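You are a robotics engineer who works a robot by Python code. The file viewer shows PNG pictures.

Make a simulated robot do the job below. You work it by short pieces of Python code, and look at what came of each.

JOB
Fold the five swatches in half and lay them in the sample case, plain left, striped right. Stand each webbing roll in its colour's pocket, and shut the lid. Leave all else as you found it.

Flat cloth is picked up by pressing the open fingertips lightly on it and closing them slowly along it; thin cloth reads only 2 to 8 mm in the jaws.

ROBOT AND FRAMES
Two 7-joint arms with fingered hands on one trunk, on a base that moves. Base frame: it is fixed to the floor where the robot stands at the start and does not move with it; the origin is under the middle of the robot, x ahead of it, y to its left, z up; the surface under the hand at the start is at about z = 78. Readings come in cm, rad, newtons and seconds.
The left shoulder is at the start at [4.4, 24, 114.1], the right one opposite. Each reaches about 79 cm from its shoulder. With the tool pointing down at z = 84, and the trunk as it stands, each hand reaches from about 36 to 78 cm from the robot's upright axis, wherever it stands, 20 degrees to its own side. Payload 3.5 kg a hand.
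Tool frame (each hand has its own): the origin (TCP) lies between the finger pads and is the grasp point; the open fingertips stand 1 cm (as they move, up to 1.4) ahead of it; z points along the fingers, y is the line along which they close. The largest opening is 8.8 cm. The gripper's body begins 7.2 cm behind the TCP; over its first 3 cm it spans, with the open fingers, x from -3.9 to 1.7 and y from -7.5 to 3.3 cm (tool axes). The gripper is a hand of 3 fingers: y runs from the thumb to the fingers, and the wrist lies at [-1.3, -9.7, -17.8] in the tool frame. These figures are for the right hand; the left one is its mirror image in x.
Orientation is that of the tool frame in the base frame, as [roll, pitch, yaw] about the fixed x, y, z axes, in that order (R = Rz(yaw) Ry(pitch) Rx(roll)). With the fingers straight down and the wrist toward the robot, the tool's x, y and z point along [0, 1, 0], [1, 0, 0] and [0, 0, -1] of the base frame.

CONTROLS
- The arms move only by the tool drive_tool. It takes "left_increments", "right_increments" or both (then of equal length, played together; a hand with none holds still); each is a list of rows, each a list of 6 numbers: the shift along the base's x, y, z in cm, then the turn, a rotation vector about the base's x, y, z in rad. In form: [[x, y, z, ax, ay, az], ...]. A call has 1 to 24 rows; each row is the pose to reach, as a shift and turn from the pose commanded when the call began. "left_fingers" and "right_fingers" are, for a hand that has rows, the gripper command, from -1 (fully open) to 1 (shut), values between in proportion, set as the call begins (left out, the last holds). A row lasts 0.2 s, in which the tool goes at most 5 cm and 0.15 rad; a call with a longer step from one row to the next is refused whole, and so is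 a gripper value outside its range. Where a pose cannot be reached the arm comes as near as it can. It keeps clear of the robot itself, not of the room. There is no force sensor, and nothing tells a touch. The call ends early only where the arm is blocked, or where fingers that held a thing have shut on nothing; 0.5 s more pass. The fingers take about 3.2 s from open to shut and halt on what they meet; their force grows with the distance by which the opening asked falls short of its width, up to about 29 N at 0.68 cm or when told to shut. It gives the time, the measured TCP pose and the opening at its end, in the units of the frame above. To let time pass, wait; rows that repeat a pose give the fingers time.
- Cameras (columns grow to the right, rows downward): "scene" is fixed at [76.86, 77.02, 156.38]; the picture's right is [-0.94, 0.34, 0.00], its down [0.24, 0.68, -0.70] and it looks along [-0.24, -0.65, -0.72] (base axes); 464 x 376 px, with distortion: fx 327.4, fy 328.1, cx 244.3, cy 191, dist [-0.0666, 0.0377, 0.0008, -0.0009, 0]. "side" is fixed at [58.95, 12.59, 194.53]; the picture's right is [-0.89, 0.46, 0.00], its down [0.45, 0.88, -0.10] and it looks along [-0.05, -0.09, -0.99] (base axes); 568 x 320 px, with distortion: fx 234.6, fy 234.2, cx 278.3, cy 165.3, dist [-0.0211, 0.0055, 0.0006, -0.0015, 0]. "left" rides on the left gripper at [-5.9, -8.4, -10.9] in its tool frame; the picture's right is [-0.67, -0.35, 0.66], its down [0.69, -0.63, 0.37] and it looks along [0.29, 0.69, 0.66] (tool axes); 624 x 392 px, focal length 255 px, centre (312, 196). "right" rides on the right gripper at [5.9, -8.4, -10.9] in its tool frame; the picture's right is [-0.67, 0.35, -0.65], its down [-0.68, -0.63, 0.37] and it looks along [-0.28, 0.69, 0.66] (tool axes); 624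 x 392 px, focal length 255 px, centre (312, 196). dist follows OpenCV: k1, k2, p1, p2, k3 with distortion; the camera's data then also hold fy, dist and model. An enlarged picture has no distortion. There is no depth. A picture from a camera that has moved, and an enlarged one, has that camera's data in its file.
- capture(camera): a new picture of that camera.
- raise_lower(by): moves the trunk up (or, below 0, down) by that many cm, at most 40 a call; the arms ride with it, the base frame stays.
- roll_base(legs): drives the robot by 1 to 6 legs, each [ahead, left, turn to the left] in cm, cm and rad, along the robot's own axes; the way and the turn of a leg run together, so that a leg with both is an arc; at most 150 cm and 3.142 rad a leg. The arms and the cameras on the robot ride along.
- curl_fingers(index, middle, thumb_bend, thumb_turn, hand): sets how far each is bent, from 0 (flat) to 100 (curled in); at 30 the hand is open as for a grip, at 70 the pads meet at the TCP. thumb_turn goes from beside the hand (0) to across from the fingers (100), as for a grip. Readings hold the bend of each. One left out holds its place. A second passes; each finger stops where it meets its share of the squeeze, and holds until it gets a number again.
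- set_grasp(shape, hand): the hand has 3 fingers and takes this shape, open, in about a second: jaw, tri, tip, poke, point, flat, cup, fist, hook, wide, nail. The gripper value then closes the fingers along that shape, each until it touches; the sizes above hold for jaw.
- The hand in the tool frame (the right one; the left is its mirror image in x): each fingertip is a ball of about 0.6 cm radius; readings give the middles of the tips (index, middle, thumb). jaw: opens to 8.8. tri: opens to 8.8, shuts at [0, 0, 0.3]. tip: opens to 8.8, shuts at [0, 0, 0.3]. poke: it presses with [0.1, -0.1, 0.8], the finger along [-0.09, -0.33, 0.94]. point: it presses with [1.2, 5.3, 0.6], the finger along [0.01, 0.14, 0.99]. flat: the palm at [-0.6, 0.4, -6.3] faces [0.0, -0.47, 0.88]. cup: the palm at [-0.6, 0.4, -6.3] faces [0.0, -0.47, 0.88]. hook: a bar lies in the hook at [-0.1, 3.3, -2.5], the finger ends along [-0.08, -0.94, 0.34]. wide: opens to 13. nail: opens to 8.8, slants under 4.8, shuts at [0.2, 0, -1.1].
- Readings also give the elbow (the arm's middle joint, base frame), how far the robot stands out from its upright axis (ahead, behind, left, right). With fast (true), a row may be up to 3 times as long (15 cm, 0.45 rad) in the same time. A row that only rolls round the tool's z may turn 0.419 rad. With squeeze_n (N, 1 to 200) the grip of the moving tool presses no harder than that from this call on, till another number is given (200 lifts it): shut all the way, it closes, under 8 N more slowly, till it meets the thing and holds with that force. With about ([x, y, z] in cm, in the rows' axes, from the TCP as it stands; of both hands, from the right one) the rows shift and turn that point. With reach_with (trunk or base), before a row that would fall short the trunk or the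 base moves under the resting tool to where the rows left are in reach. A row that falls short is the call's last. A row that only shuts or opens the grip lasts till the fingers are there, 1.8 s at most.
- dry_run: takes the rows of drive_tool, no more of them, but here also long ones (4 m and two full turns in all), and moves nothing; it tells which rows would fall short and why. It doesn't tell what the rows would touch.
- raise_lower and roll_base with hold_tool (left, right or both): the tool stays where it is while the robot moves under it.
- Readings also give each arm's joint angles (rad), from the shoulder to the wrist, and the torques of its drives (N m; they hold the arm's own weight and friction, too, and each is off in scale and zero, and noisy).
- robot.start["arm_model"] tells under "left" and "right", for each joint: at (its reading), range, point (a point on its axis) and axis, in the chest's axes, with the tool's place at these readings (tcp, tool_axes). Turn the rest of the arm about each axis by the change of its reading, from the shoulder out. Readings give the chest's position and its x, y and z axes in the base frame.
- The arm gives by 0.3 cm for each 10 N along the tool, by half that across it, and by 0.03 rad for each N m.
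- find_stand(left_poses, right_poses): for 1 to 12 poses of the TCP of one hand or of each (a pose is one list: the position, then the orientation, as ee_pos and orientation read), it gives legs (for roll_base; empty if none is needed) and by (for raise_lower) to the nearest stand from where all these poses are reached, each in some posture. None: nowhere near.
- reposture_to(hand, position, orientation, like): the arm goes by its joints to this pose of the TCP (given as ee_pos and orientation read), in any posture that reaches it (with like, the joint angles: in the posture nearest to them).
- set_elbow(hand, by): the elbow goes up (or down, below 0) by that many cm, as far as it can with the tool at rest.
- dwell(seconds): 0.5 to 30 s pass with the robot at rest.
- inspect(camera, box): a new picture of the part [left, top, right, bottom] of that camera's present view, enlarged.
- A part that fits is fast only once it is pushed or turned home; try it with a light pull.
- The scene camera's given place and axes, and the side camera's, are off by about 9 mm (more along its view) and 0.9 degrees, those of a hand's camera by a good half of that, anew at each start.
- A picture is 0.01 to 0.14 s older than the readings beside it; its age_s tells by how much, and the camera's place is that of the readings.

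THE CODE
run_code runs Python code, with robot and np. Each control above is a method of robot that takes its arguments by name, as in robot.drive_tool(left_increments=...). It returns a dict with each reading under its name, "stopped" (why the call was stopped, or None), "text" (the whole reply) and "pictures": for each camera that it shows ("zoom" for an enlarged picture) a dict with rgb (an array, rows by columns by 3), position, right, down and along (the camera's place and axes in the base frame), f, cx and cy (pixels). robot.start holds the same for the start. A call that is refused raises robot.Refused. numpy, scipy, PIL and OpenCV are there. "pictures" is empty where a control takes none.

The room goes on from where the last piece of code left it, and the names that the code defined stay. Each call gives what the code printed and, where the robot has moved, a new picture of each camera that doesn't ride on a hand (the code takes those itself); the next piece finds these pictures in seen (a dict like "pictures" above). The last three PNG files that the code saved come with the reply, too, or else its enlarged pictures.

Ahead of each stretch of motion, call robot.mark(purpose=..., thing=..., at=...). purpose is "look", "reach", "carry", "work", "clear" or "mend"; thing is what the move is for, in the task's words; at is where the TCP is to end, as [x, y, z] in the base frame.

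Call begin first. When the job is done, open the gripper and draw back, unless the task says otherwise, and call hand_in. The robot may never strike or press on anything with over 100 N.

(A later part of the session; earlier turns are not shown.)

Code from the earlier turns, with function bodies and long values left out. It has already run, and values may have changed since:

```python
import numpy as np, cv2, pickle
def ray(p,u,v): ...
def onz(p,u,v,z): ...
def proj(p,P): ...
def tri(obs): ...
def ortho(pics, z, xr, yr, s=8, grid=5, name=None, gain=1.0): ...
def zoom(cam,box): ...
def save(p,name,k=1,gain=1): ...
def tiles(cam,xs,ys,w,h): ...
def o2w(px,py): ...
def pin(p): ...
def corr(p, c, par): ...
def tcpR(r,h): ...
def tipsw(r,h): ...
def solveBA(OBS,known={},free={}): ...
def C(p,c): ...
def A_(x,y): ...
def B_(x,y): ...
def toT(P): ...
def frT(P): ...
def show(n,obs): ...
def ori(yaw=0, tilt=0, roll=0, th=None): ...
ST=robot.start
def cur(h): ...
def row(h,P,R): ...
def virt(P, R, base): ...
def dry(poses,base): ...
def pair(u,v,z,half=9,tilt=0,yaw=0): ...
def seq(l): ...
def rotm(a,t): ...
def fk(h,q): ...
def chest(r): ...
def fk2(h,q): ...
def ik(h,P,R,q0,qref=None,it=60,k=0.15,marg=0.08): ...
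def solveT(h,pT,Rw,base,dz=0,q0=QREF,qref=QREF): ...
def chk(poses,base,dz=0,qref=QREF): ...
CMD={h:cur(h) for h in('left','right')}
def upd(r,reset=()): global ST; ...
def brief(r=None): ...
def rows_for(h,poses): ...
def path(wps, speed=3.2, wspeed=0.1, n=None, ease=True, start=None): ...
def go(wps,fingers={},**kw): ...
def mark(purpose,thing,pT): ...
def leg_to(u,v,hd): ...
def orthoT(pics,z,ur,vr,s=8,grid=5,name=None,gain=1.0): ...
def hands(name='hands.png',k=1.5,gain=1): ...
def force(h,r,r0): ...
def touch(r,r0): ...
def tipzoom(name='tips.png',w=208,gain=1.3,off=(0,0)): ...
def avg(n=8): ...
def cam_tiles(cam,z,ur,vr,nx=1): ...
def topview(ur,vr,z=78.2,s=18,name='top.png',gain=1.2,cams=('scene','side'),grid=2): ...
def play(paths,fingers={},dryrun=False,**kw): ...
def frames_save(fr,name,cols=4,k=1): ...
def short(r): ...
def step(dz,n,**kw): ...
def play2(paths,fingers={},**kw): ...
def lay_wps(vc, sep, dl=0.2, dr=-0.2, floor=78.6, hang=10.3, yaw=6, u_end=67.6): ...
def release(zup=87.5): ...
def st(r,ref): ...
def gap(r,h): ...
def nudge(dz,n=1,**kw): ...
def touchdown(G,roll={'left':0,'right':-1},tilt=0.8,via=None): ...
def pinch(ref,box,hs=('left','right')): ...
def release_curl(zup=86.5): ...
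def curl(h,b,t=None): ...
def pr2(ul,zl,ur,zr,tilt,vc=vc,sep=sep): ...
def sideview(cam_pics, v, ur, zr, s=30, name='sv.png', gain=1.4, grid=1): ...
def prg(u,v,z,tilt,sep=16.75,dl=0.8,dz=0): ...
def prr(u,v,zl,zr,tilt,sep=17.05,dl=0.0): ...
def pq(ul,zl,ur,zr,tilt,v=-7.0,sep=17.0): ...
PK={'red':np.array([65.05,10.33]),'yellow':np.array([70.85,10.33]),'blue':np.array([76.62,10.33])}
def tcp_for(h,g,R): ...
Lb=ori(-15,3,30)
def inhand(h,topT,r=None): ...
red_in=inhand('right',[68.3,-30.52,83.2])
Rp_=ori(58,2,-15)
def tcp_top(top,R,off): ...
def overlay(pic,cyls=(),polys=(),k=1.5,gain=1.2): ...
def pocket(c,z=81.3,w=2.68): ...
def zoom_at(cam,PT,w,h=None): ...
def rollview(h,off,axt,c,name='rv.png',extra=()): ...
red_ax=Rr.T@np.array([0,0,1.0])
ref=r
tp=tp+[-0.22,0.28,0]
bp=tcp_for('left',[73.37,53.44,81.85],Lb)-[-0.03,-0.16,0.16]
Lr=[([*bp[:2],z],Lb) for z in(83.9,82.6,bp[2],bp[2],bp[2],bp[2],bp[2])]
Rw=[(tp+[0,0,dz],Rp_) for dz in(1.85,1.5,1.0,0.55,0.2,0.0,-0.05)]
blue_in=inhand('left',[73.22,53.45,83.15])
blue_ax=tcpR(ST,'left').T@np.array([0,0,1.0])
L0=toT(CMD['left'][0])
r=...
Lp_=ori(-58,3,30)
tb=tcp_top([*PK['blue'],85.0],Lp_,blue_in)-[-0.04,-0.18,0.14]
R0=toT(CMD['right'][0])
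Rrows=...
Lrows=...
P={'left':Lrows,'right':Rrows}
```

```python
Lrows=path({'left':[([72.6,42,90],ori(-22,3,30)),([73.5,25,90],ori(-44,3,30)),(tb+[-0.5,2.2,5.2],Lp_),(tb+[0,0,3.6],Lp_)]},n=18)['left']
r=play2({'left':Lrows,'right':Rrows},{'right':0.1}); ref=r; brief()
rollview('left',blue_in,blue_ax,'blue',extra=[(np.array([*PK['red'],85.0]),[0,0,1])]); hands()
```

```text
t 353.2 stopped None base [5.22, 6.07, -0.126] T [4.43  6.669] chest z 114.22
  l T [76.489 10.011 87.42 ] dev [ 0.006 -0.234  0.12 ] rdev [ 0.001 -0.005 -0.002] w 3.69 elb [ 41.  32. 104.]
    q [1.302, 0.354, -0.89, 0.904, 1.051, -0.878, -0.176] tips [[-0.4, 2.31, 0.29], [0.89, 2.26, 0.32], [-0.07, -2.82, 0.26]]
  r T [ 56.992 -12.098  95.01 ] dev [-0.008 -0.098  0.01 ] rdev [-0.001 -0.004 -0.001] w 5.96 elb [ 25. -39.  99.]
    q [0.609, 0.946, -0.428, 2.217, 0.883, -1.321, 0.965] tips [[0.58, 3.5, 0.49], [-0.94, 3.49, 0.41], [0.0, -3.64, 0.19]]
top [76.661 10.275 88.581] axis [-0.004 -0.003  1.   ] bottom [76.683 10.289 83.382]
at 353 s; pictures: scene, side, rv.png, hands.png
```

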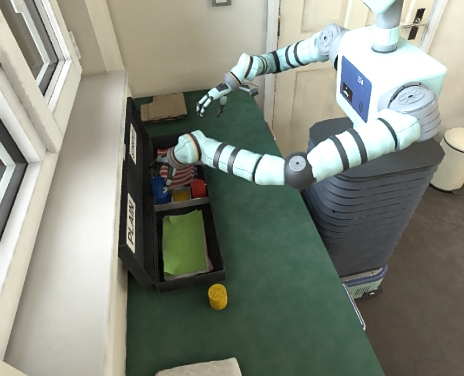

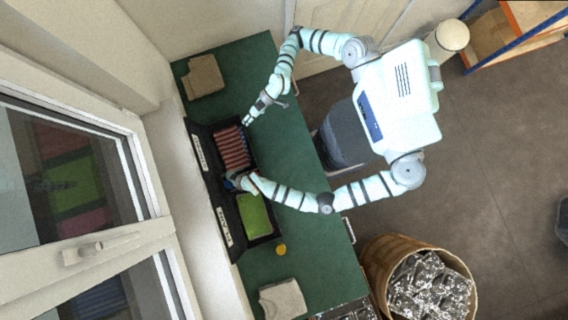

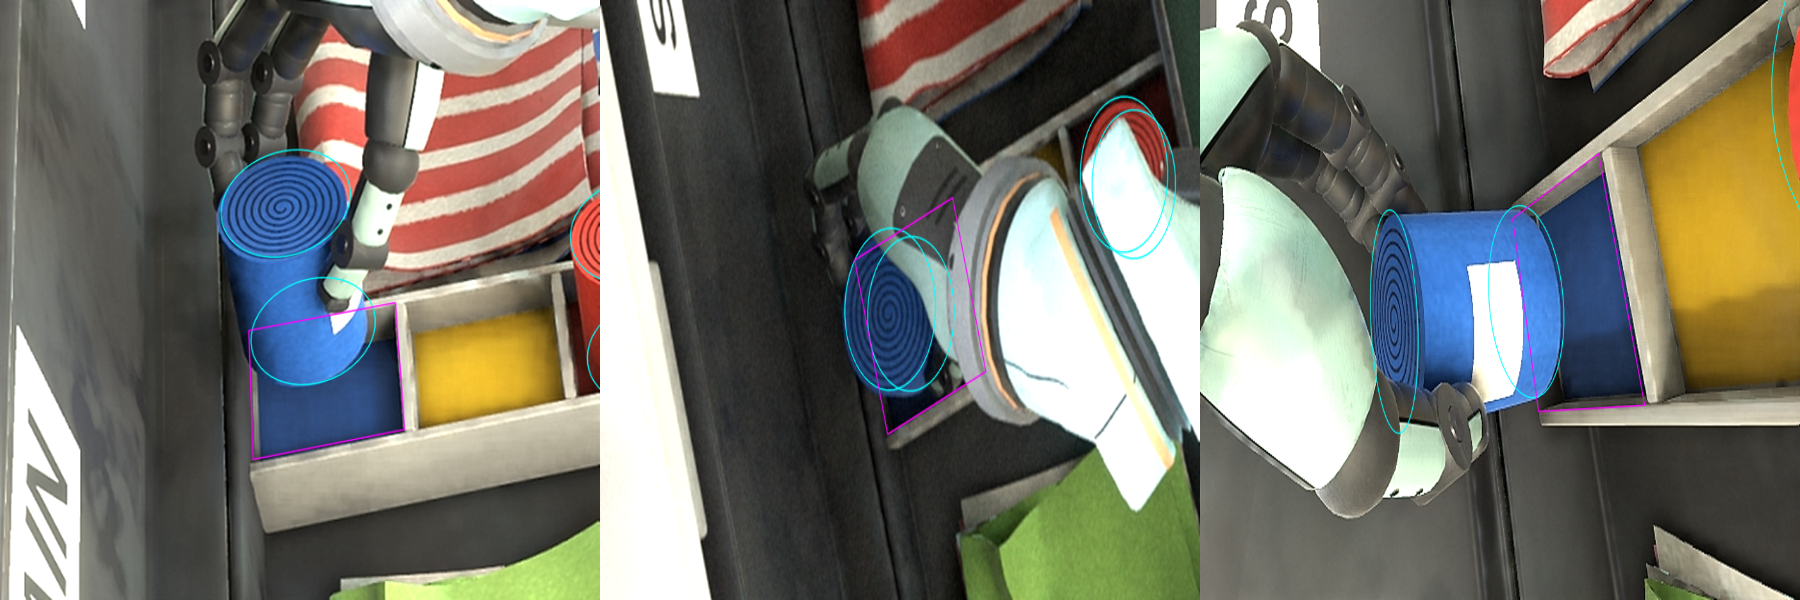

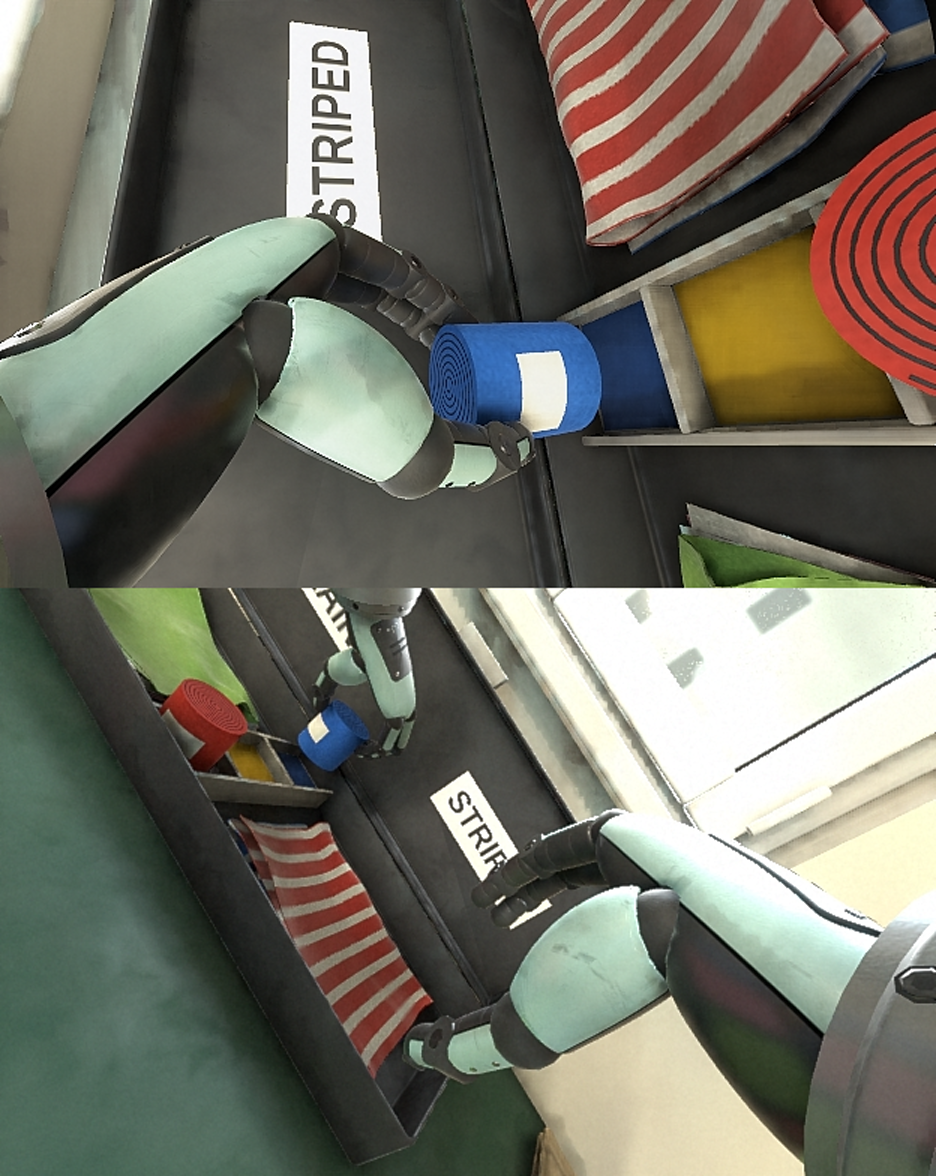

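```python
tb=tb+[-0.3,0.03,0]
print('cam',toT(frT(tb)+Lp_@np.array([-5.9,-8.4,-10.9])))
r=play({'left':[(tb+[0,0,dz],Lp_) for dz in(3.45,2.8,2.0,1.25,0.6,0.2,-0.02,-0.1)]}); brief()
print('force',force('left',r,ref))
rollview('left',blue_in,blue_ax,'blue',extra=[(np.array([*PK['red'],85.0]),[0,0,1])])
```

```text
cam [62.674 12.397 89.796]
t 355.0 stopped None base [5.22, 6.07, -0.126] T [4.43  6.669] chest z 114.22
  l T [76.185 10.104 83.8  ] dev [ 0.002 -0.17   0.2  ] rdev [ 0.001 -0.005 -0.002] w 3.55 elb [ 40.  31. 103.]
    q [1.262, 0.319, -0.908, 0.841, 1.007, -0.787, -0.218] tips [[-0.53, 2.23, 0.24], [0.9, 2.3, 0.47], [0.08, -2.89, 0.33]]
  r T [ 56.97  -12.081  95.03 ] dev [-0.03  -0.081  0.03 ] rdev [-0.001 -0.004 -0.001] w 5.96 elb [ 25. -39.  99.]
    q [0.609, 0.946, -0.428, 2.215, 0.883, -1.321, 0.965] tips [[0.58, 3.5, 0.49], [-0.94, 3.49, 0.41], [0.0, -3.64, 0.19]]
force [-1.942  1.724  2.293]
top [76.357 10.368 84.961] axis [-0.004 -0.003  1.   ] bottom [76.379 10.382 79.762]
at 355 s; pictures: scene, side, rv.png
```

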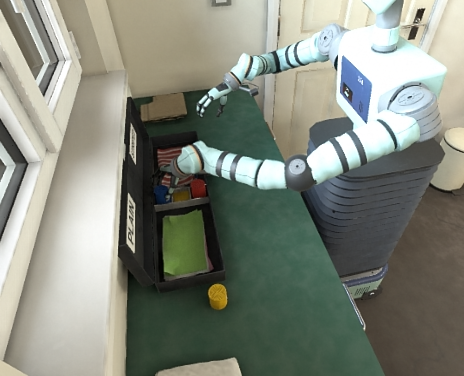

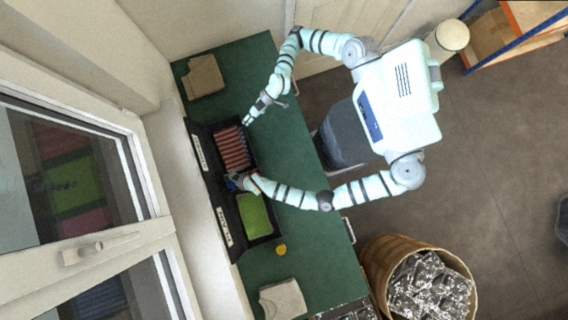

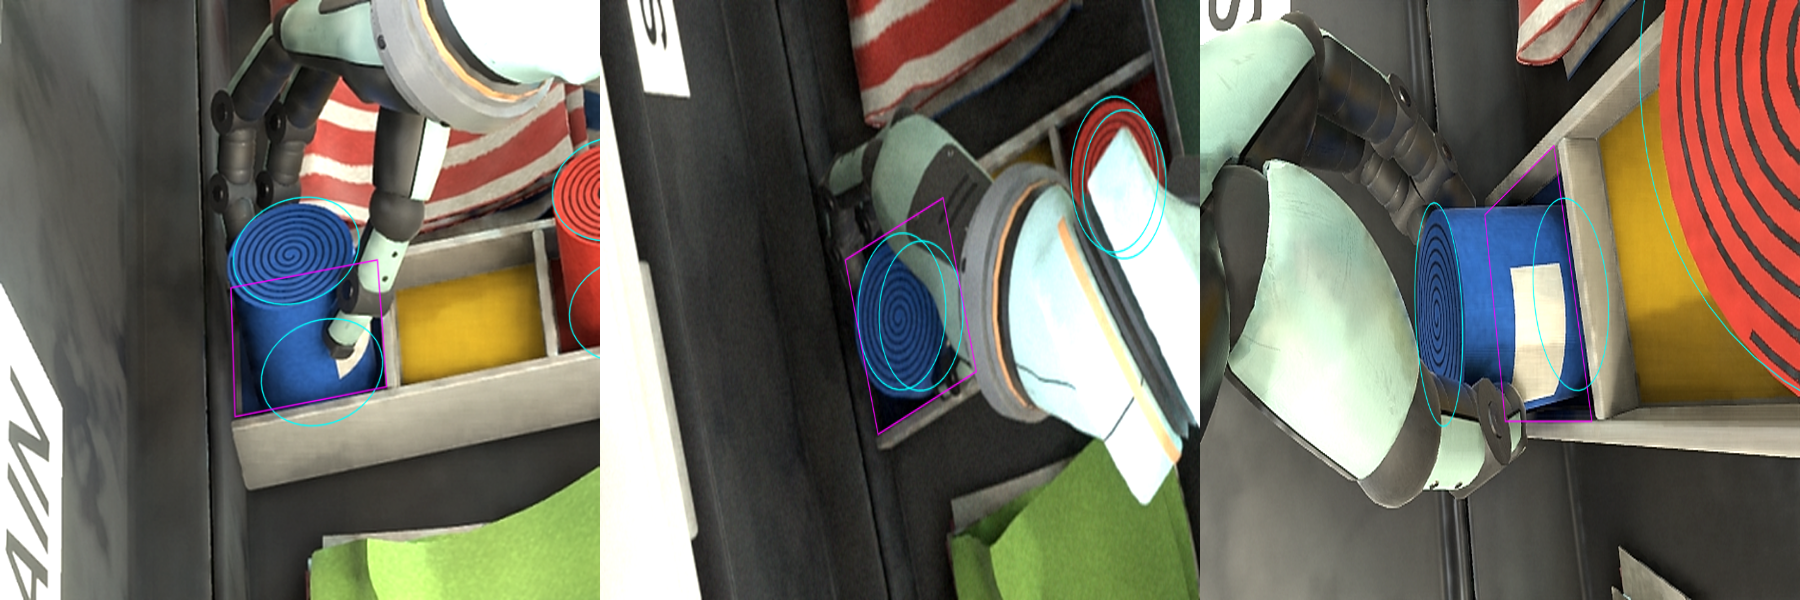

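```python
Ly=ori(-25,3,30)
yp=tcp_for('left',[64.8,47.15,81.85],Ly)-[-0.03,-0.18,0.14]
L0=toT(CMD['left'][0])
rows=[(L0+[0,0,dz],Lp_) for dz in(0.08,0.12,0.25,1.0)]
rows+=path({'left':[(L0+[-0.2,0.4,4],Lp_),([73,19,90],ori(-51,3,30)),([66.3,41,89],ori(-30,3,30)),(yp+[0.1,-0.4,4.6],Ly),(yp+[0,0,3.1],Ly)]},n=17,start={'left':(rows[-1][0],Lp_)})['left']
print(np.round(np.linalg.norm(np.diff([a[0] for a in rows],axis=0),axis=1),1))
mark('reach','yellow webbing roll',yp)
r=play2({'left':rows},{'left':-0.47}); brief()
print(np.round([toT(p) for p in tipsw(ST,'left')],2).tolist())
topview((58,72),(40,54),z=83.15,s=36,gain=1.1,grid=1,name='rl.png',cams=('scene','side','left'))
topview((60,82),(4,17),z=85,s=30,gain=1.3,cams=('scene','side'),grid=1,name='pk.png')
```

```text
[0.  0.1 0.8 0.6 1.6 1.6 3.  3.8 3.3 3.2 3.2 3.2 3.2 3.2 3.1 3.1 3.5 2.2 1.3 0.5]
t 361.2 stopped None base [5.22, 6.07, -0.126] T [4.43  6.669] chest z 114.21
  l T [64.702 46.877 85.13 ] dev [ 0.005 -0.206  0.136] rdev [ 0.002 -0.001 -0.002] w 6.67 elb [ 25.  56. 104.]
    q [0.693, 1.157, -0.649, 1.627, 0.894, -0.972, 0.382] tips [[-0.54, 3.78, 0.41], [0.91, 3.72, 0.46], [0.01, -4.0, 0.35]]
  r T [ 56.976 -11.969  95.04 ] dev [-0.024  0.031  0.04 ] rdev [-0.001 -0.004  0.001] w 5.96 elb [ 25. -39.  99.]
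    q [0.611, 0.946, -0.428, 2.213, 0.883, -1.319, 0.963] tips [[0.58, 3.5, 0.49], [-0.94, 3.49, 0.41], [0.0, -3.64, 0.19]]
[[67.99, 44.94, 84.68], [68.48, 46.12, 85.36], [61.22, 48.83, 84.65]]
at 361 s; pictures: scene, side, rl.png, pk.png
```

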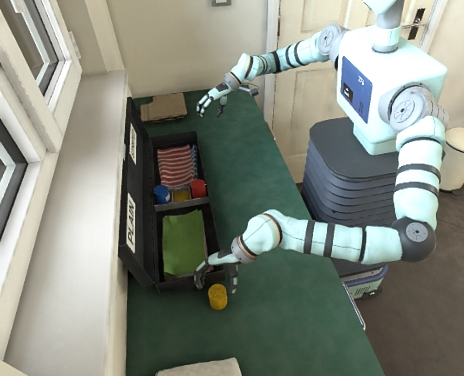

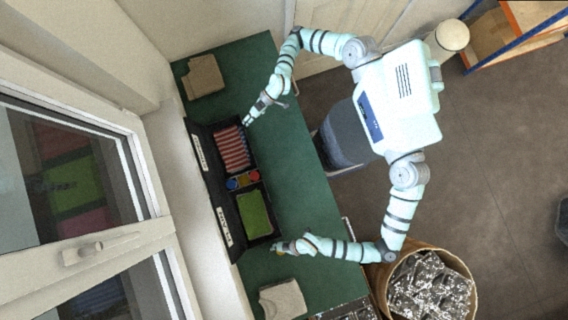

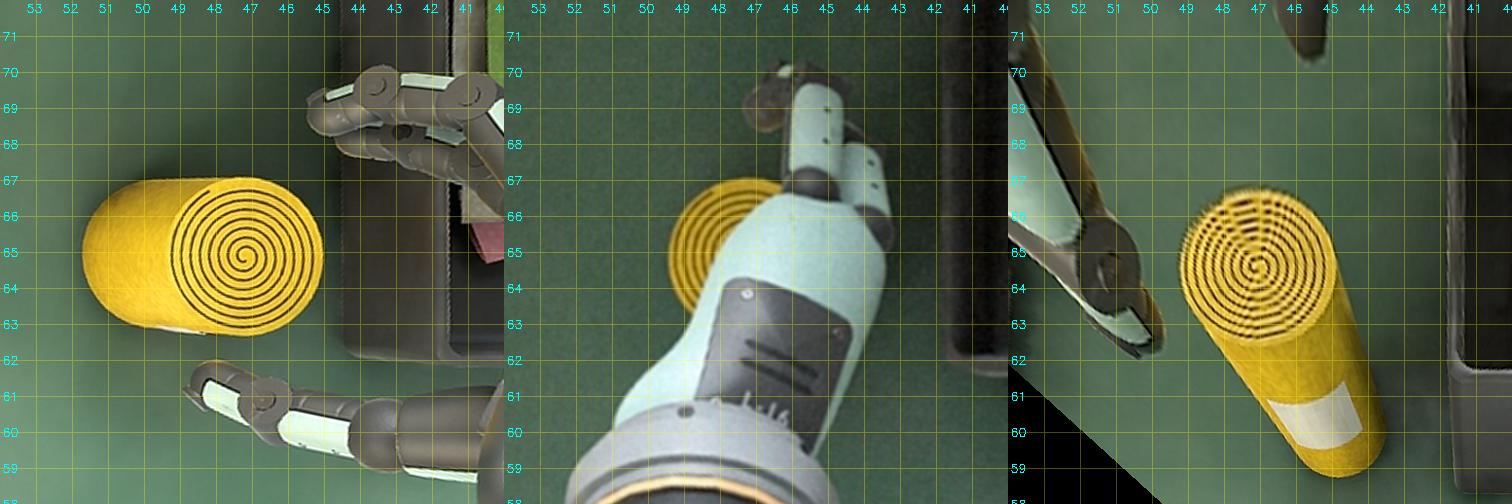

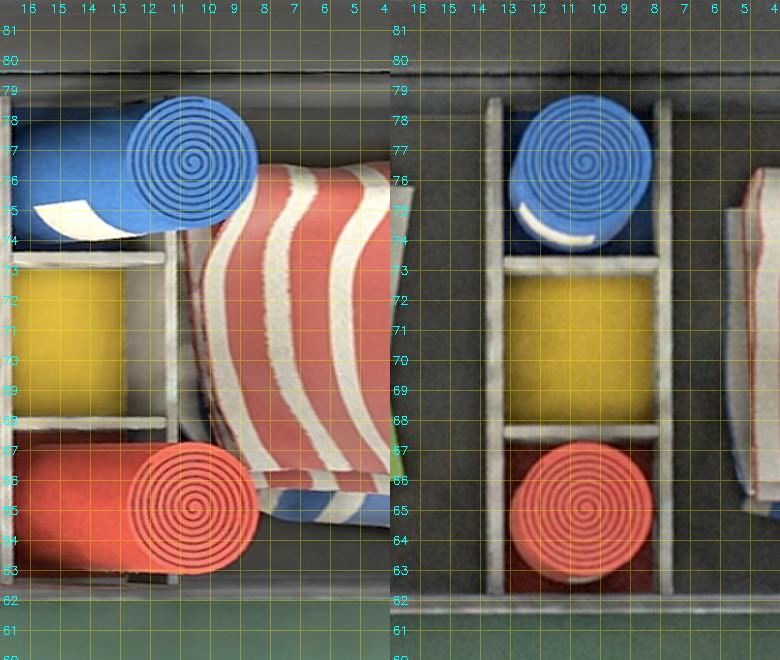

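```python
yp=tcp_for('left',[64.76,47.13,81.85],Ly)-[0,-0.2,0.13]
r=play({'left':[([*yp[:2],z],Ly) for z in(83.8,82.5,yp[2],yp[2],yp[2],yp[2])]},{'left':1},squeeze_n=12); brief()
print(ST['left_bend'],np.round([toT(p) for p in tipsw(ST,'left')],2).tolist())
topview((58,72),(40,54),z=83.15,s=36,gain=1.1,grid=1,name='rl.png',cams=('scene','side','left'))
```

```text
t 362.9 stopped None base [5.22, 6.07, -0.126] T [4.43  6.669] chest z 114.21
  l T [64.613 46.866 82.03 ] dev [-0.015 -0.218  0.126] rdev [ 0.002 -0.001 -0.002] w 3.71 elb [ 25.  55. 103.]
    q [0.661, 1.107, -0.661, 1.576, 0.815, -0.913, 0.375] tips [[-0.51, 2.31, 0.4], [0.88, 2.31, 0.36], [0.0, -2.91, 0.32]]
  r T [ 56.976 -11.969  95.04 ] dev [-0.024  0.031  0.04 ] rdev [-0.001 -0.004  0.001] w 5.96 elb [ 25. -39.  99.]
    q [0.611, 0.946, -0.428, 2.213, 0.883, -1.319, 0.963] tips [[0.58, 3.5, 0.49], [-0.94, 3.49, 0.41], [0.0, -3.64, 0.19]]
[54.0, 55.0, 51.0, 100.0] [[66.59, 45.61, 81.53], [67.09, 46.68, 82.27], [62.1, 48.31, 81.62]]
at 363 s; pictures: scene, side, rl.png
```

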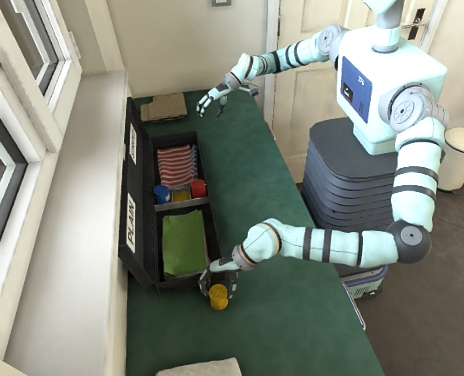

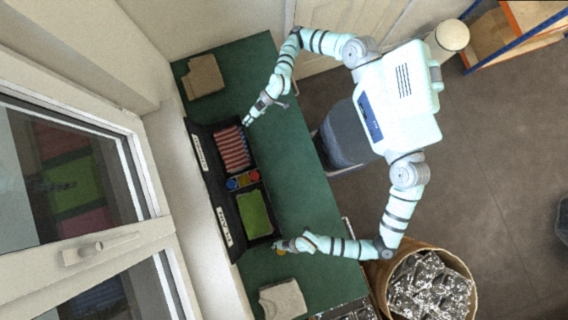

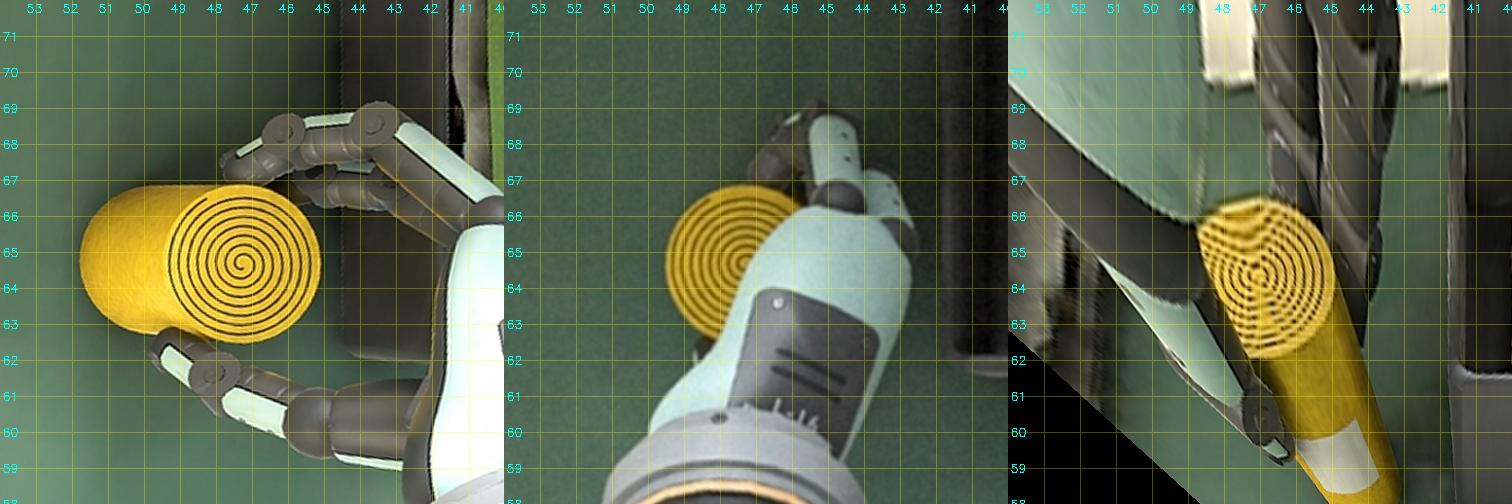

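```python
yel_in=inhand('left',[64.67,47.25,83.15]); yel_ax=tcpR(ST,'left').T@np.array([0,0,1.0])
Lq=ori(-68,3,30)
ty=tcp_top([PK['yellow'][0]-0.12,PK['yellow'][1],85.0],Lq,yel_in)-[0,-0.2,0.13]
L0=toT(CMD['left'][0])
P=path({'left':[(L0+[0,0,3.5],Ly),(L0+[0.4,-2.5,7.3],ori(-28,3,30)),([68,28,90.8],ori(-48,3,30)),(ty+[-0.3,2.4,6.6],ori(-67,3,30)),(ty+[0,0,4.6],Lq),(ty+[0,0,2.6],Lq)]},speed=3.0)
print(len(P['left']),play(P,dryrun=True)['text'][:60])
mark('carry','yellow webbing roll',ty)
r=play(P); ref=r; brief()
rollview('left',yel_in,yel_ax,'yellow')
```

```text
21 every row is in reach
left fingertips at the last pose, as n
t 368.0 stopped None base [5.22, 6.07, -0.126] T [4.43  6.669] chest z 114.2
  l T [70.394 10.078 86.52 ] dev [-0.03  -0.208  0.169] rdev [ 0.004 -0.002  0.004] w 3.5 elb [ 39.  37. 102.]
    q [1.171, 0.518, -0.922, 1.29, 1.1, -0.939, -0.166] tips [[-0.57, 2.27, 0.33], [1.07, 2.15, 0.37], [0.08, -2.87, 0.25]]
  r T [ 56.99  -12.079  95.02 ] dev [-0.01  -0.079  0.02 ] rdev [-0.001 -0.004 -0.001] w 5.96 elb [ 25. -39.  99.]
    q [0.611, 0.946, -0.428, 2.215, 0.883, -1.321, 0.965] tips [[0.58, 3.5, 0.49], [-0.94, 3.49, 0.41], [0.0, -3.64, 0.19]]
top [70.697 10.318 87.641] axis [ 0.    -0.004  1.   ] bottom [70.695 10.336 82.441]
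at 368 s; pictures: scene, side, rv.png
```

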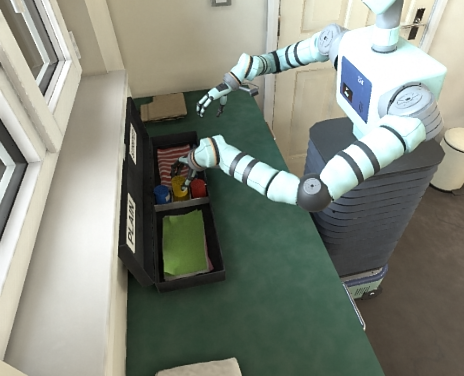

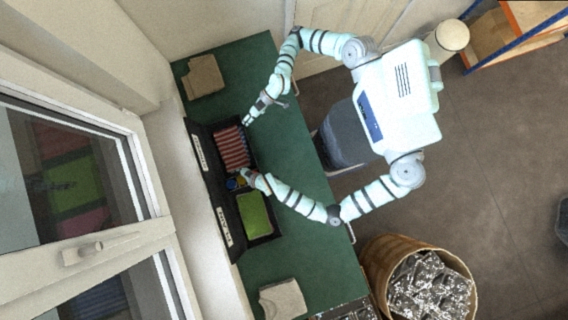

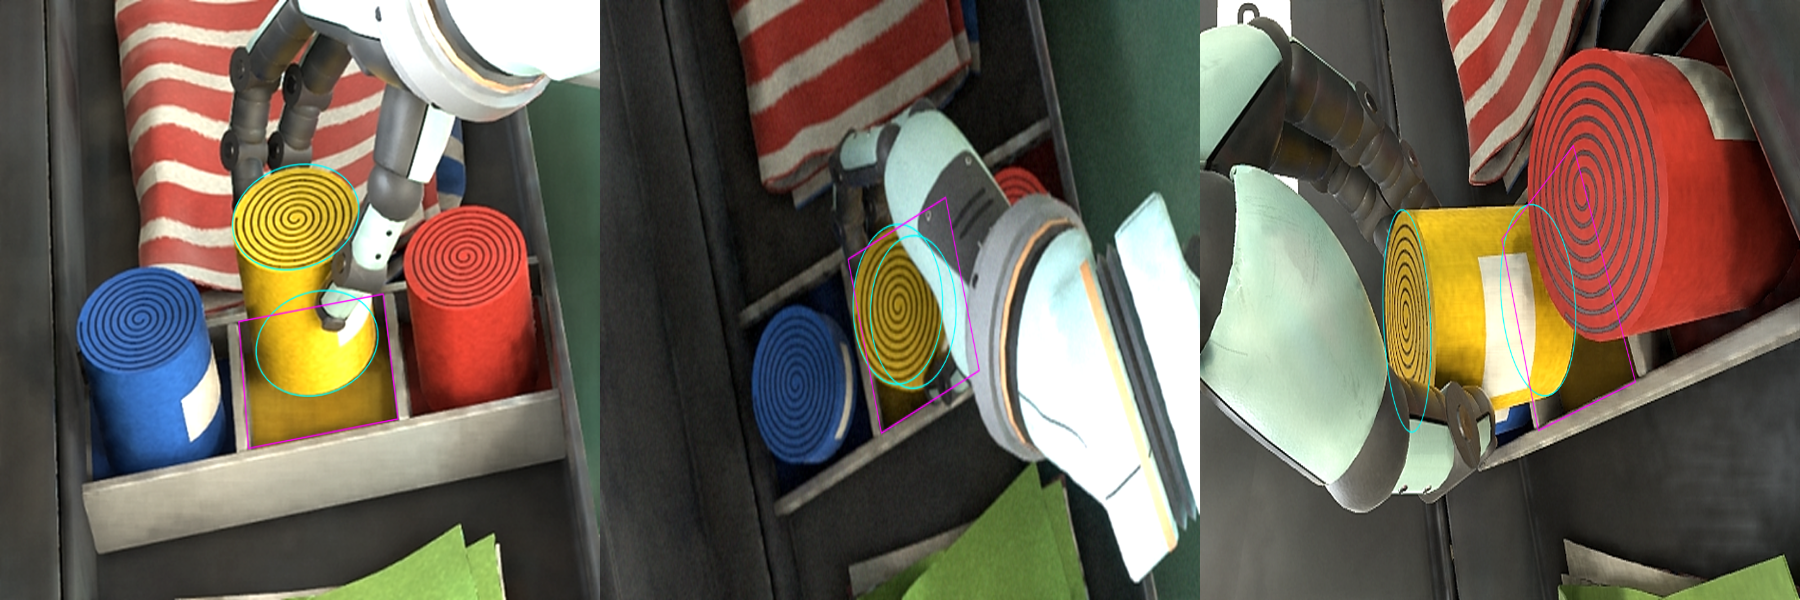

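```python
ty=ty+[0.08,0,0]
r=play({'left':[(ty+[0,0,dz],Lq) for dz in(2.3,1.6,0.9,0.35,0.0,-0.13)]}); brief()
print('force',force('left',r,ref))
zs=zoom_at('scene',[84,10.4,101],60); zt=zoom_at('side',[84,10.4,101],50); zr=zoom_at('right',[84,10.4,101],104)
save(np.hstack([cv2.resize(z['rgb'],(600,600)) for z in(zs,zt,zr)]),'tab.png',1,1.1)
zl=zoom_at('scene',[83,42,93],110); save(zl['rgb'],'lidside.png',2.4,1.5)
zf=zoom_at('right',[61.6,10.4,81],120); save(zf['rgb'],'front.png',1.8,1.8)
```

```text
t 369.4 stopped None base [5.22, 6.07, -0.126] T [4.43  6.669] chest z 114.2
  l T [70.452 10.095 83.8  ] dev [-0.051 -0.191  0.179] rdev [ 0.004 -0.002  0.004] w 3.5 elb [ 38.  37. 101.]
    q [1.14, 0.489, -0.935, 1.236, 1.061, -0.871, -0.208] tips [[-0.57, 2.27, 0.33], [1.07, 2.15, 0.37], [0.08, -2.87, 0.25]]
  r T [ 56.979 -12.07   95.03 ] dev [-0.021 -0.07   0.03 ] rdev [-0.001 -0.004 -0.001] w 5.96 elb [ 25. -39.  99.]
    q [0.611, 0.946, -0.428, 2.215, 0.883, -1.321, 0.965] tips [[0.58, 3.5, 0.49], [-0.94, 3.49, 0.41], [0.0, -3.64, 0.19]]
force [-1.867  1.484  2.442]
at 369 s; pictures: scene, side, tab.png, lidside.png, front.png
```

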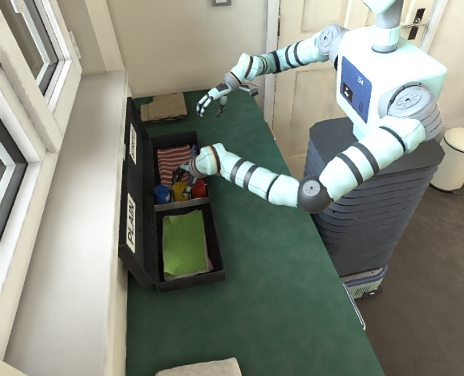

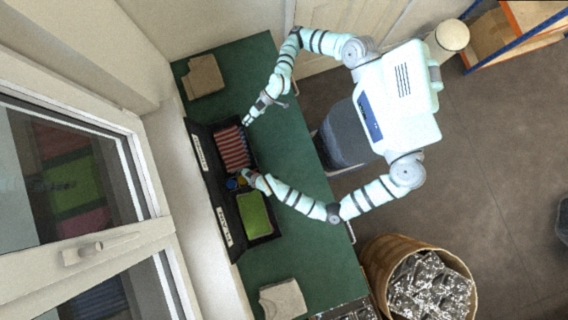

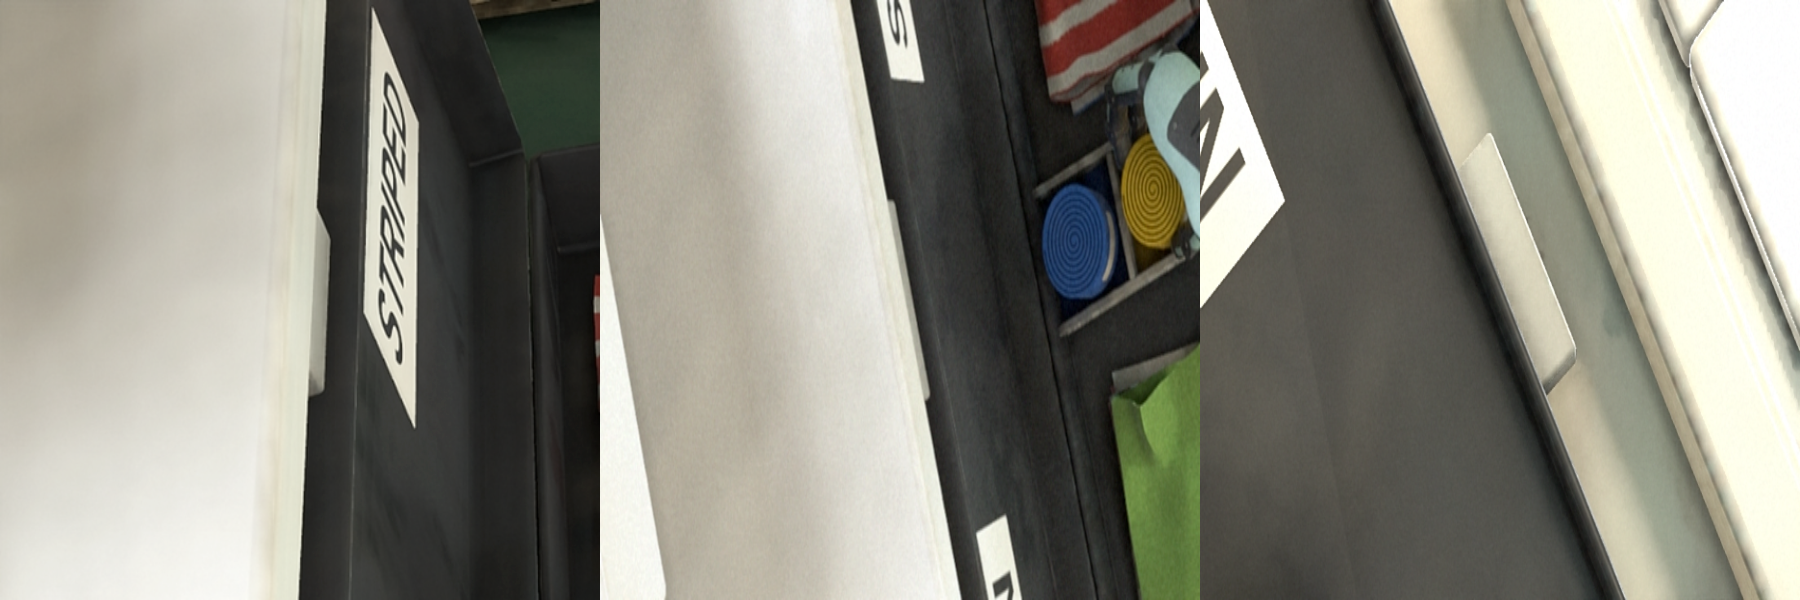

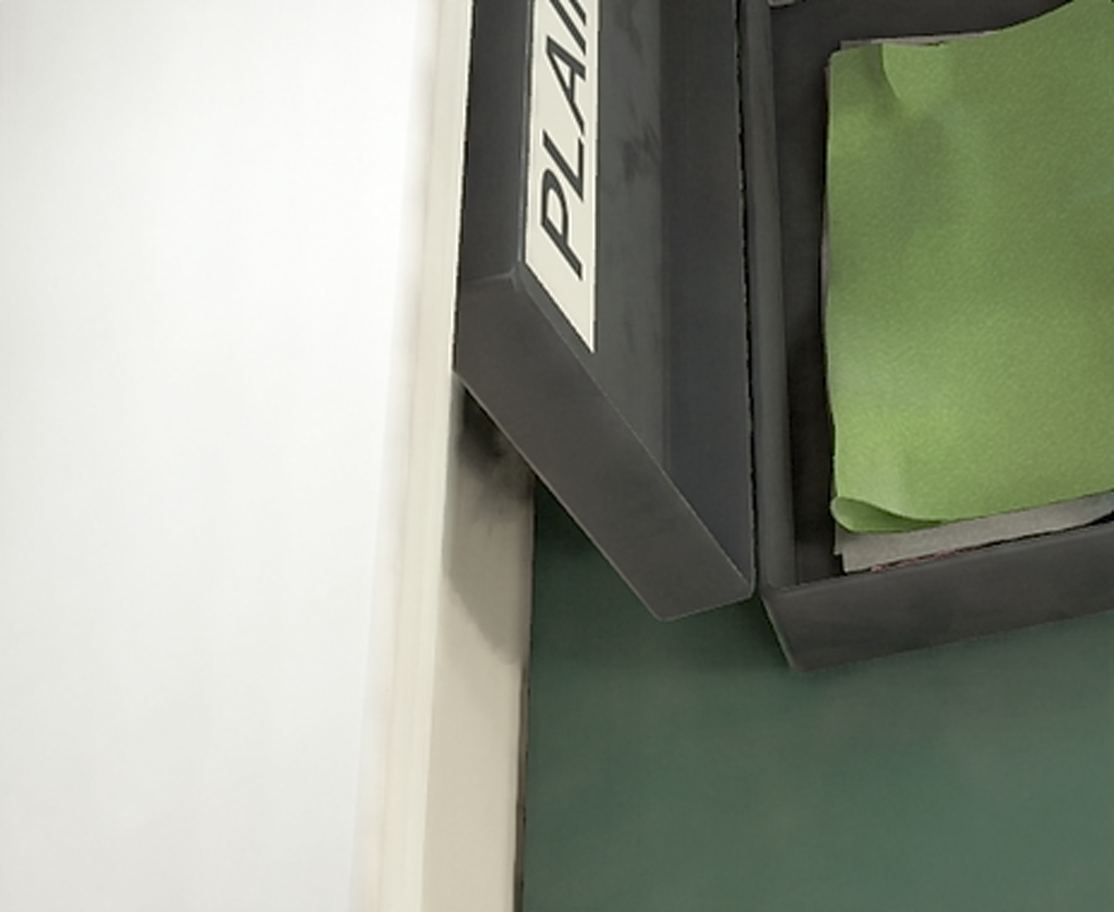

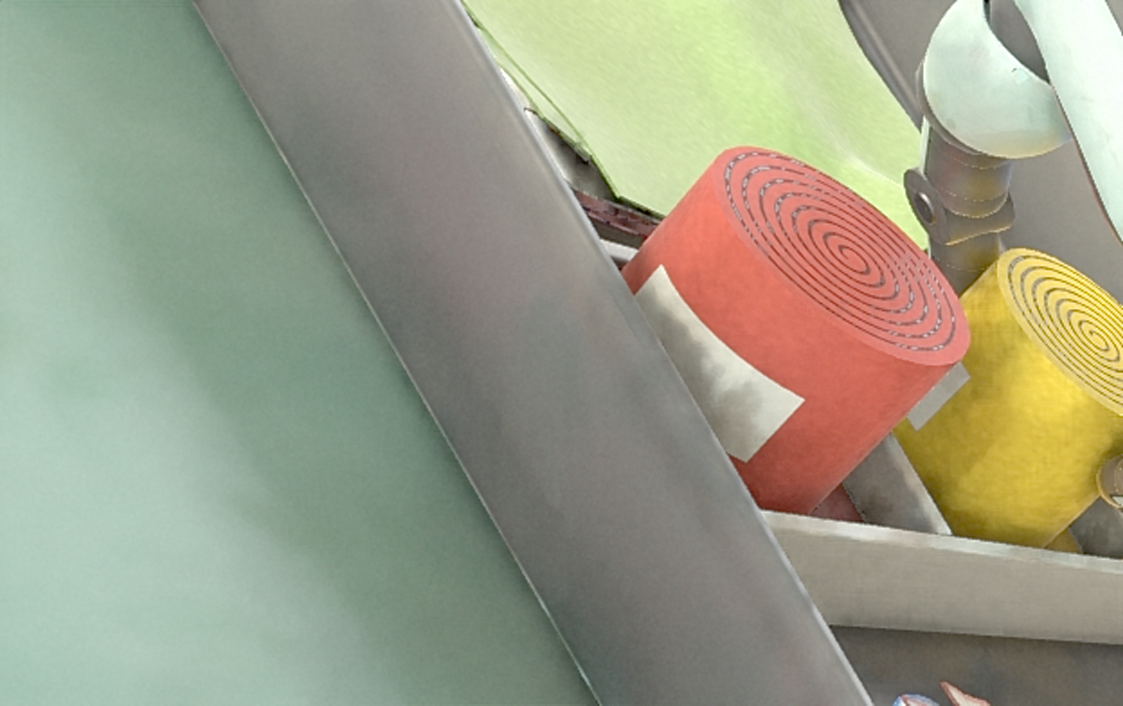

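```python
def uzray(p,x,y):
    o,d=ray(p,x,y); o=toT(o); d=toT(d); return o[[0,2]],d[[0,2]]/np.linalg.norm(d[[0,2]])
def uzx(obs):
    A=np.zeros((2,2));b=np.zeros(2)
    for o,d in obs: M=np.eye(2)-np.outer(d,d); A+=M; b+=M@o
    P=np.linalg.solve(A,b); return P,[round(float(abs(d[0]*(P-o)[1]-d[1]*(P-o)[0])),2) for o,d in obs]
def px(z,x,y,off=0): 
    H,W=z['rgb'].shape[:2]; return (z,(x-off+0.5)*W/600-0.5,(y+0.5)*H/600-0.5)
print(toT(zs['position']),toT(zt['position']),toT(zr['position']))
# sill nose silhouette
S1=uzray(*px(zs,312,300)); S2=uzray(*px(zt,904,300,600))
Rlo=uzray(*px(zr,1628,300,1200)); Rhi=uzray(*px(zr,1720,300,1200))
print('scene/side',uzx([S1,S2])); print('low',uzx([S1,S2,Rlo])); print('hi',uzx([S1,S2,Rhi]))
# lid rim
print('rim',uzx([uzray(*px(zs,358,300)),uzray(*px(zt,945,300,600)),uzray(*px(zr,1503,300,1200))]))
print('tab top far-left',tri([px(zs,323,388),px(zt,930,398,600),px(zr,1490,134,1200)]))
P_,e=tri([px(zs,323,388),px(zt,930,398,600),px(zr,1490,134,1200)]); print(toT(P_),e)
P_,e=tri([px(zs,330,237),px(zt,894,202,600),px(zr,1577,353,1200)]); print(toT(P_),e)
zr2=zoom_at('right',[84,0,104],260); save(zr2['rgb'],'z2.png',2.2,0.9)
sideview(zoom_at('scene',[83,42,93],130),41.9,(76,92),(76,108),s=28,name='sv.png',gain=1.3)
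```

```text
[ 66.287  85.695 157.251] [ 56.779  19.842 195.152] [ 43.132 -10.089 101.359]
scene/side (array([ 83.177, 103.203]), [0.0, 0.0])
low (array([ 82.683, 104.851]), [0.02, 0.02, 0.0])
hi (array([ 81.888, 107.504]), [0.05, 0.05, 0.0])
rim (array([ 81.973, 100.844]), [0.4, 0.4, 0.01])
tab top far-left (array([ 84.388,   3.623, 101.962]), [0.74, 0.2, 0.79])
[ 83.293  14.025 101.962] [0.74, 0.2, 0.79]
[ 83.297   7.127 101.885] [0.81, 0.18, 0.86]
at 369 s; pictures: z2.png, sv.png
```

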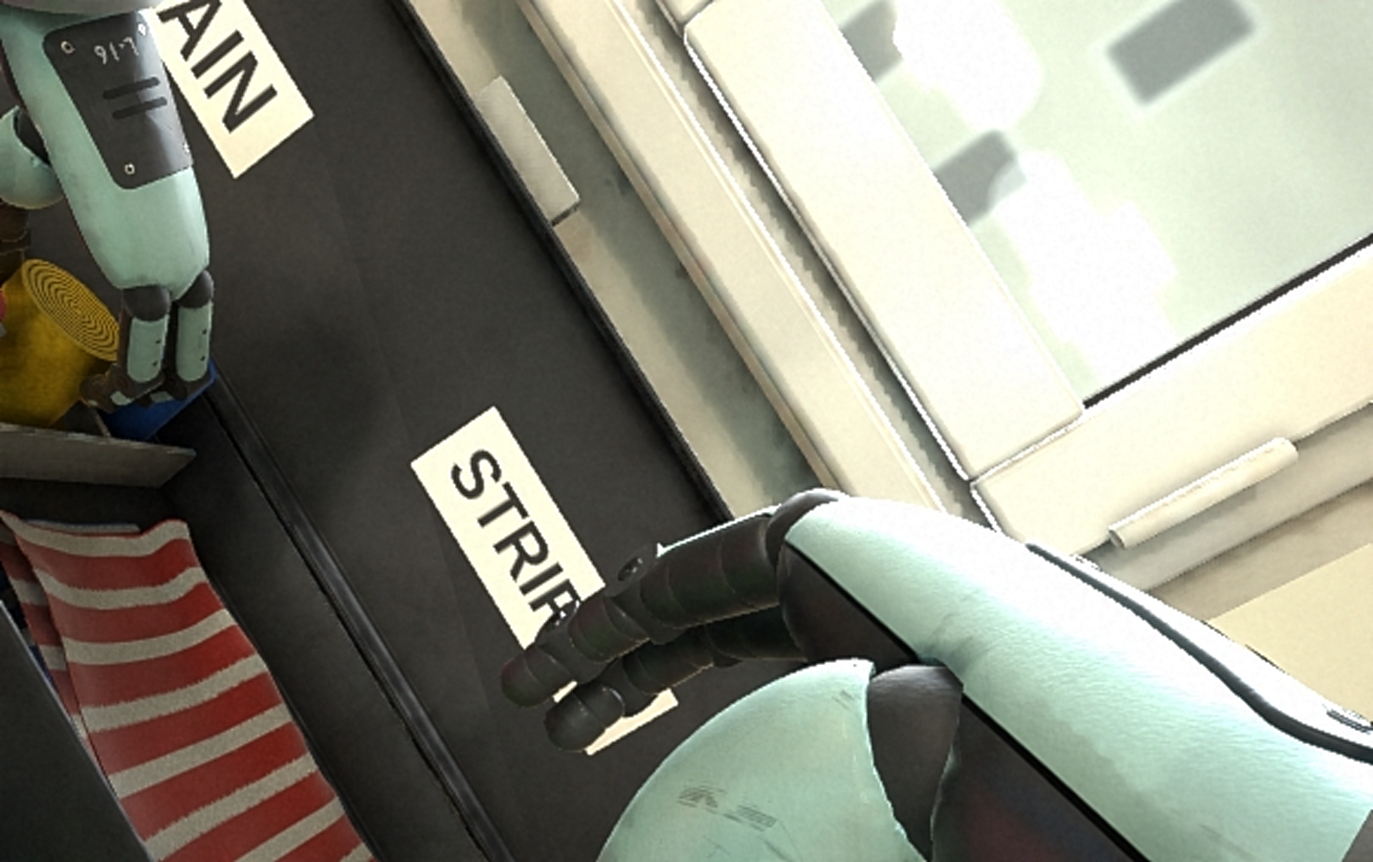

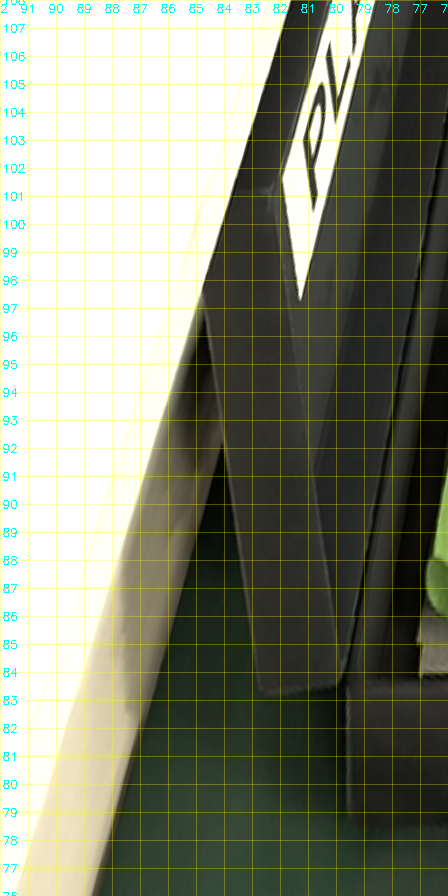

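```python
HG=np.array([79.9,83.1])
def lidpt(th,r=15.0,d=1.45):
    t=np.radians(th); return HG+r*np.array([-np.cos(t),np.sin(t)])+d*np.array([np.sin(t),np.cos(t)])
VS={'left':42.25,'right':-21.5}; SG={'left':1,'right':-1}
RC={'left':ori(42,0,-58),'right':ori(-42,0,58)}
TIP={'left':np.array([-0.5,4.1,0.3]),'right':np.array([0.5,4.1,0.3])}
def clamp_pose(h,th,gap,r=15.0,d=1.45):
    u,z=lidpt(th,r,d); c=np.array([u,VS[h]+SG[h]*(0.6+gap),z])
    return (c-toT(RC[h]@TIP[h]),RC[h])
chk({h:[clamp_pose(h,t,0) for t in(97.8,75,50,25,0)] for h in VS},(4.43,6.67,-0.1))
for h in VS: print(h,'cam',toT(frT(clamp_pose(h,0,0)[0])+RC[h]@np.array([-5.9*SG[h],-8.4,-10.9])),'wrist',toT(frT(clamp_pose(h,0,0)[0])+RC[h]@np.array([1.3*SG[h],-9.7,-17.8])))
print(robot.start['arm_model']['left']['range'])
def lidpoly(v,th=97.8,L=18.1,D=2.9): return np.array([[*lidpt(th,r,d)[:1],v,lidpt(th,r,d)[1]] for r,d in((0,0),(L,0),(L,D),(0,D),(0,0))])
def casepoly(z): return np.array([[61.75,-21.5,z],[79.9,-21.5,z],[79.9,42.25,z],[61.75,42.25,z],[61.75,-21.5,z]])
polys=[lidpoly(42.25),lidpoly(-21.5),casepoly(83.1),casepoly(78)]
ims=[overlay(zoom_at(c,p,w),(),polys,k=1.5,gain=1.6) for c,p,w in(('scene',[76,42,90],130),('scene',[76,-21,90],90),('side',[76,42,90],70),('side',[76,-21,90],70))]
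save(np.vstack([np.hstack([cv2.resize(i,(640,640)) for i in ims[:2]]),np.hstack([cv2.resize(i,(640,640)) for i in ims[2:]])]),'lidm.png')
```

```text
base (4.43, 6.67, -0.1) 0
  l [79.978 40.493 97.499] err 0.0 0.00 q [ 0.94  0.61  0.01  1.05  0.94 -0.89  1.26] elbow [34. 44. 99.]
  l [74.024 40.493 97.699] err 0.0 0.00 q [ 0.73  0.6   0.11  1.42  0.92 -1.08  1.42] elbow [30. 45. 95.]
  l [67.975 40.493 95.258] err 0.0 0.00 q [ 0.52  0.55  0.2   1.68  0.92 -1.15  1.45] elbow [24. 45. 91.]
  l [63.524 40.493 90.488] err 0.0 0.00 q [ 0.34  0.47  0.24  1.79  0.89 -1.09  1.37] elbow [19. 44. 88.]
  l [61.506 40.493 84.285] err 0.0 0.00 q [ 0.24  0.39  0.24  1.74  0.87 -0.91  1.19] elbow [16. 42. 86.]
  r [ 79.978 -19.743  97.499] err 0.0 0.00 q [ 0.95  0.5  -0.06  1.15  0.74 -0.93  1.48] elbow [ 34. -27.  98.]
  r [ 74.024 -19.743  97.699] err 0.0 0.00 q [ 0.76  0.5   0.    1.51  0.74 -1.13  1.61] elbow [ 30. -29.  94.]
  r [ 67.975 -19.743  95.258] err 0.0 0.00 q [ 0.55  0.46  0.05  1.77  0.73 -1.2   1.64] elbow [ 25. -29.  90.]
  r [ 63.524 -19.743  90.488] err 0.0 0.00 q [ 0.37  0.38  0.08  1.88  0.67 -1.12  1.56] elbow [ 19. -28.  87.]
  r [ 61.506 -19.743  84.285] err 0.0 0.00 q [ 0.25  0.29  0.09  1.82  0.61 -0.93  1.38] elbow [ 16. -26.  85.]
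left cam [51.17  39.418 95.065] wrist [43.735 45.732 92.615]
right cam [ 51.17  -18.668  95.065] wrist [ 43.735 -24.982  92.615]
[[-1.15192, 2.96706], [-0.40143, 2.56563], [-2.56563, 2.56563], [0.03491, 2.51327], [-2.86234, 2.86234], [-2.86234, 2.86234], [-3.00197, 3.00197]]
at 369 s; pictures: lidm.png
```

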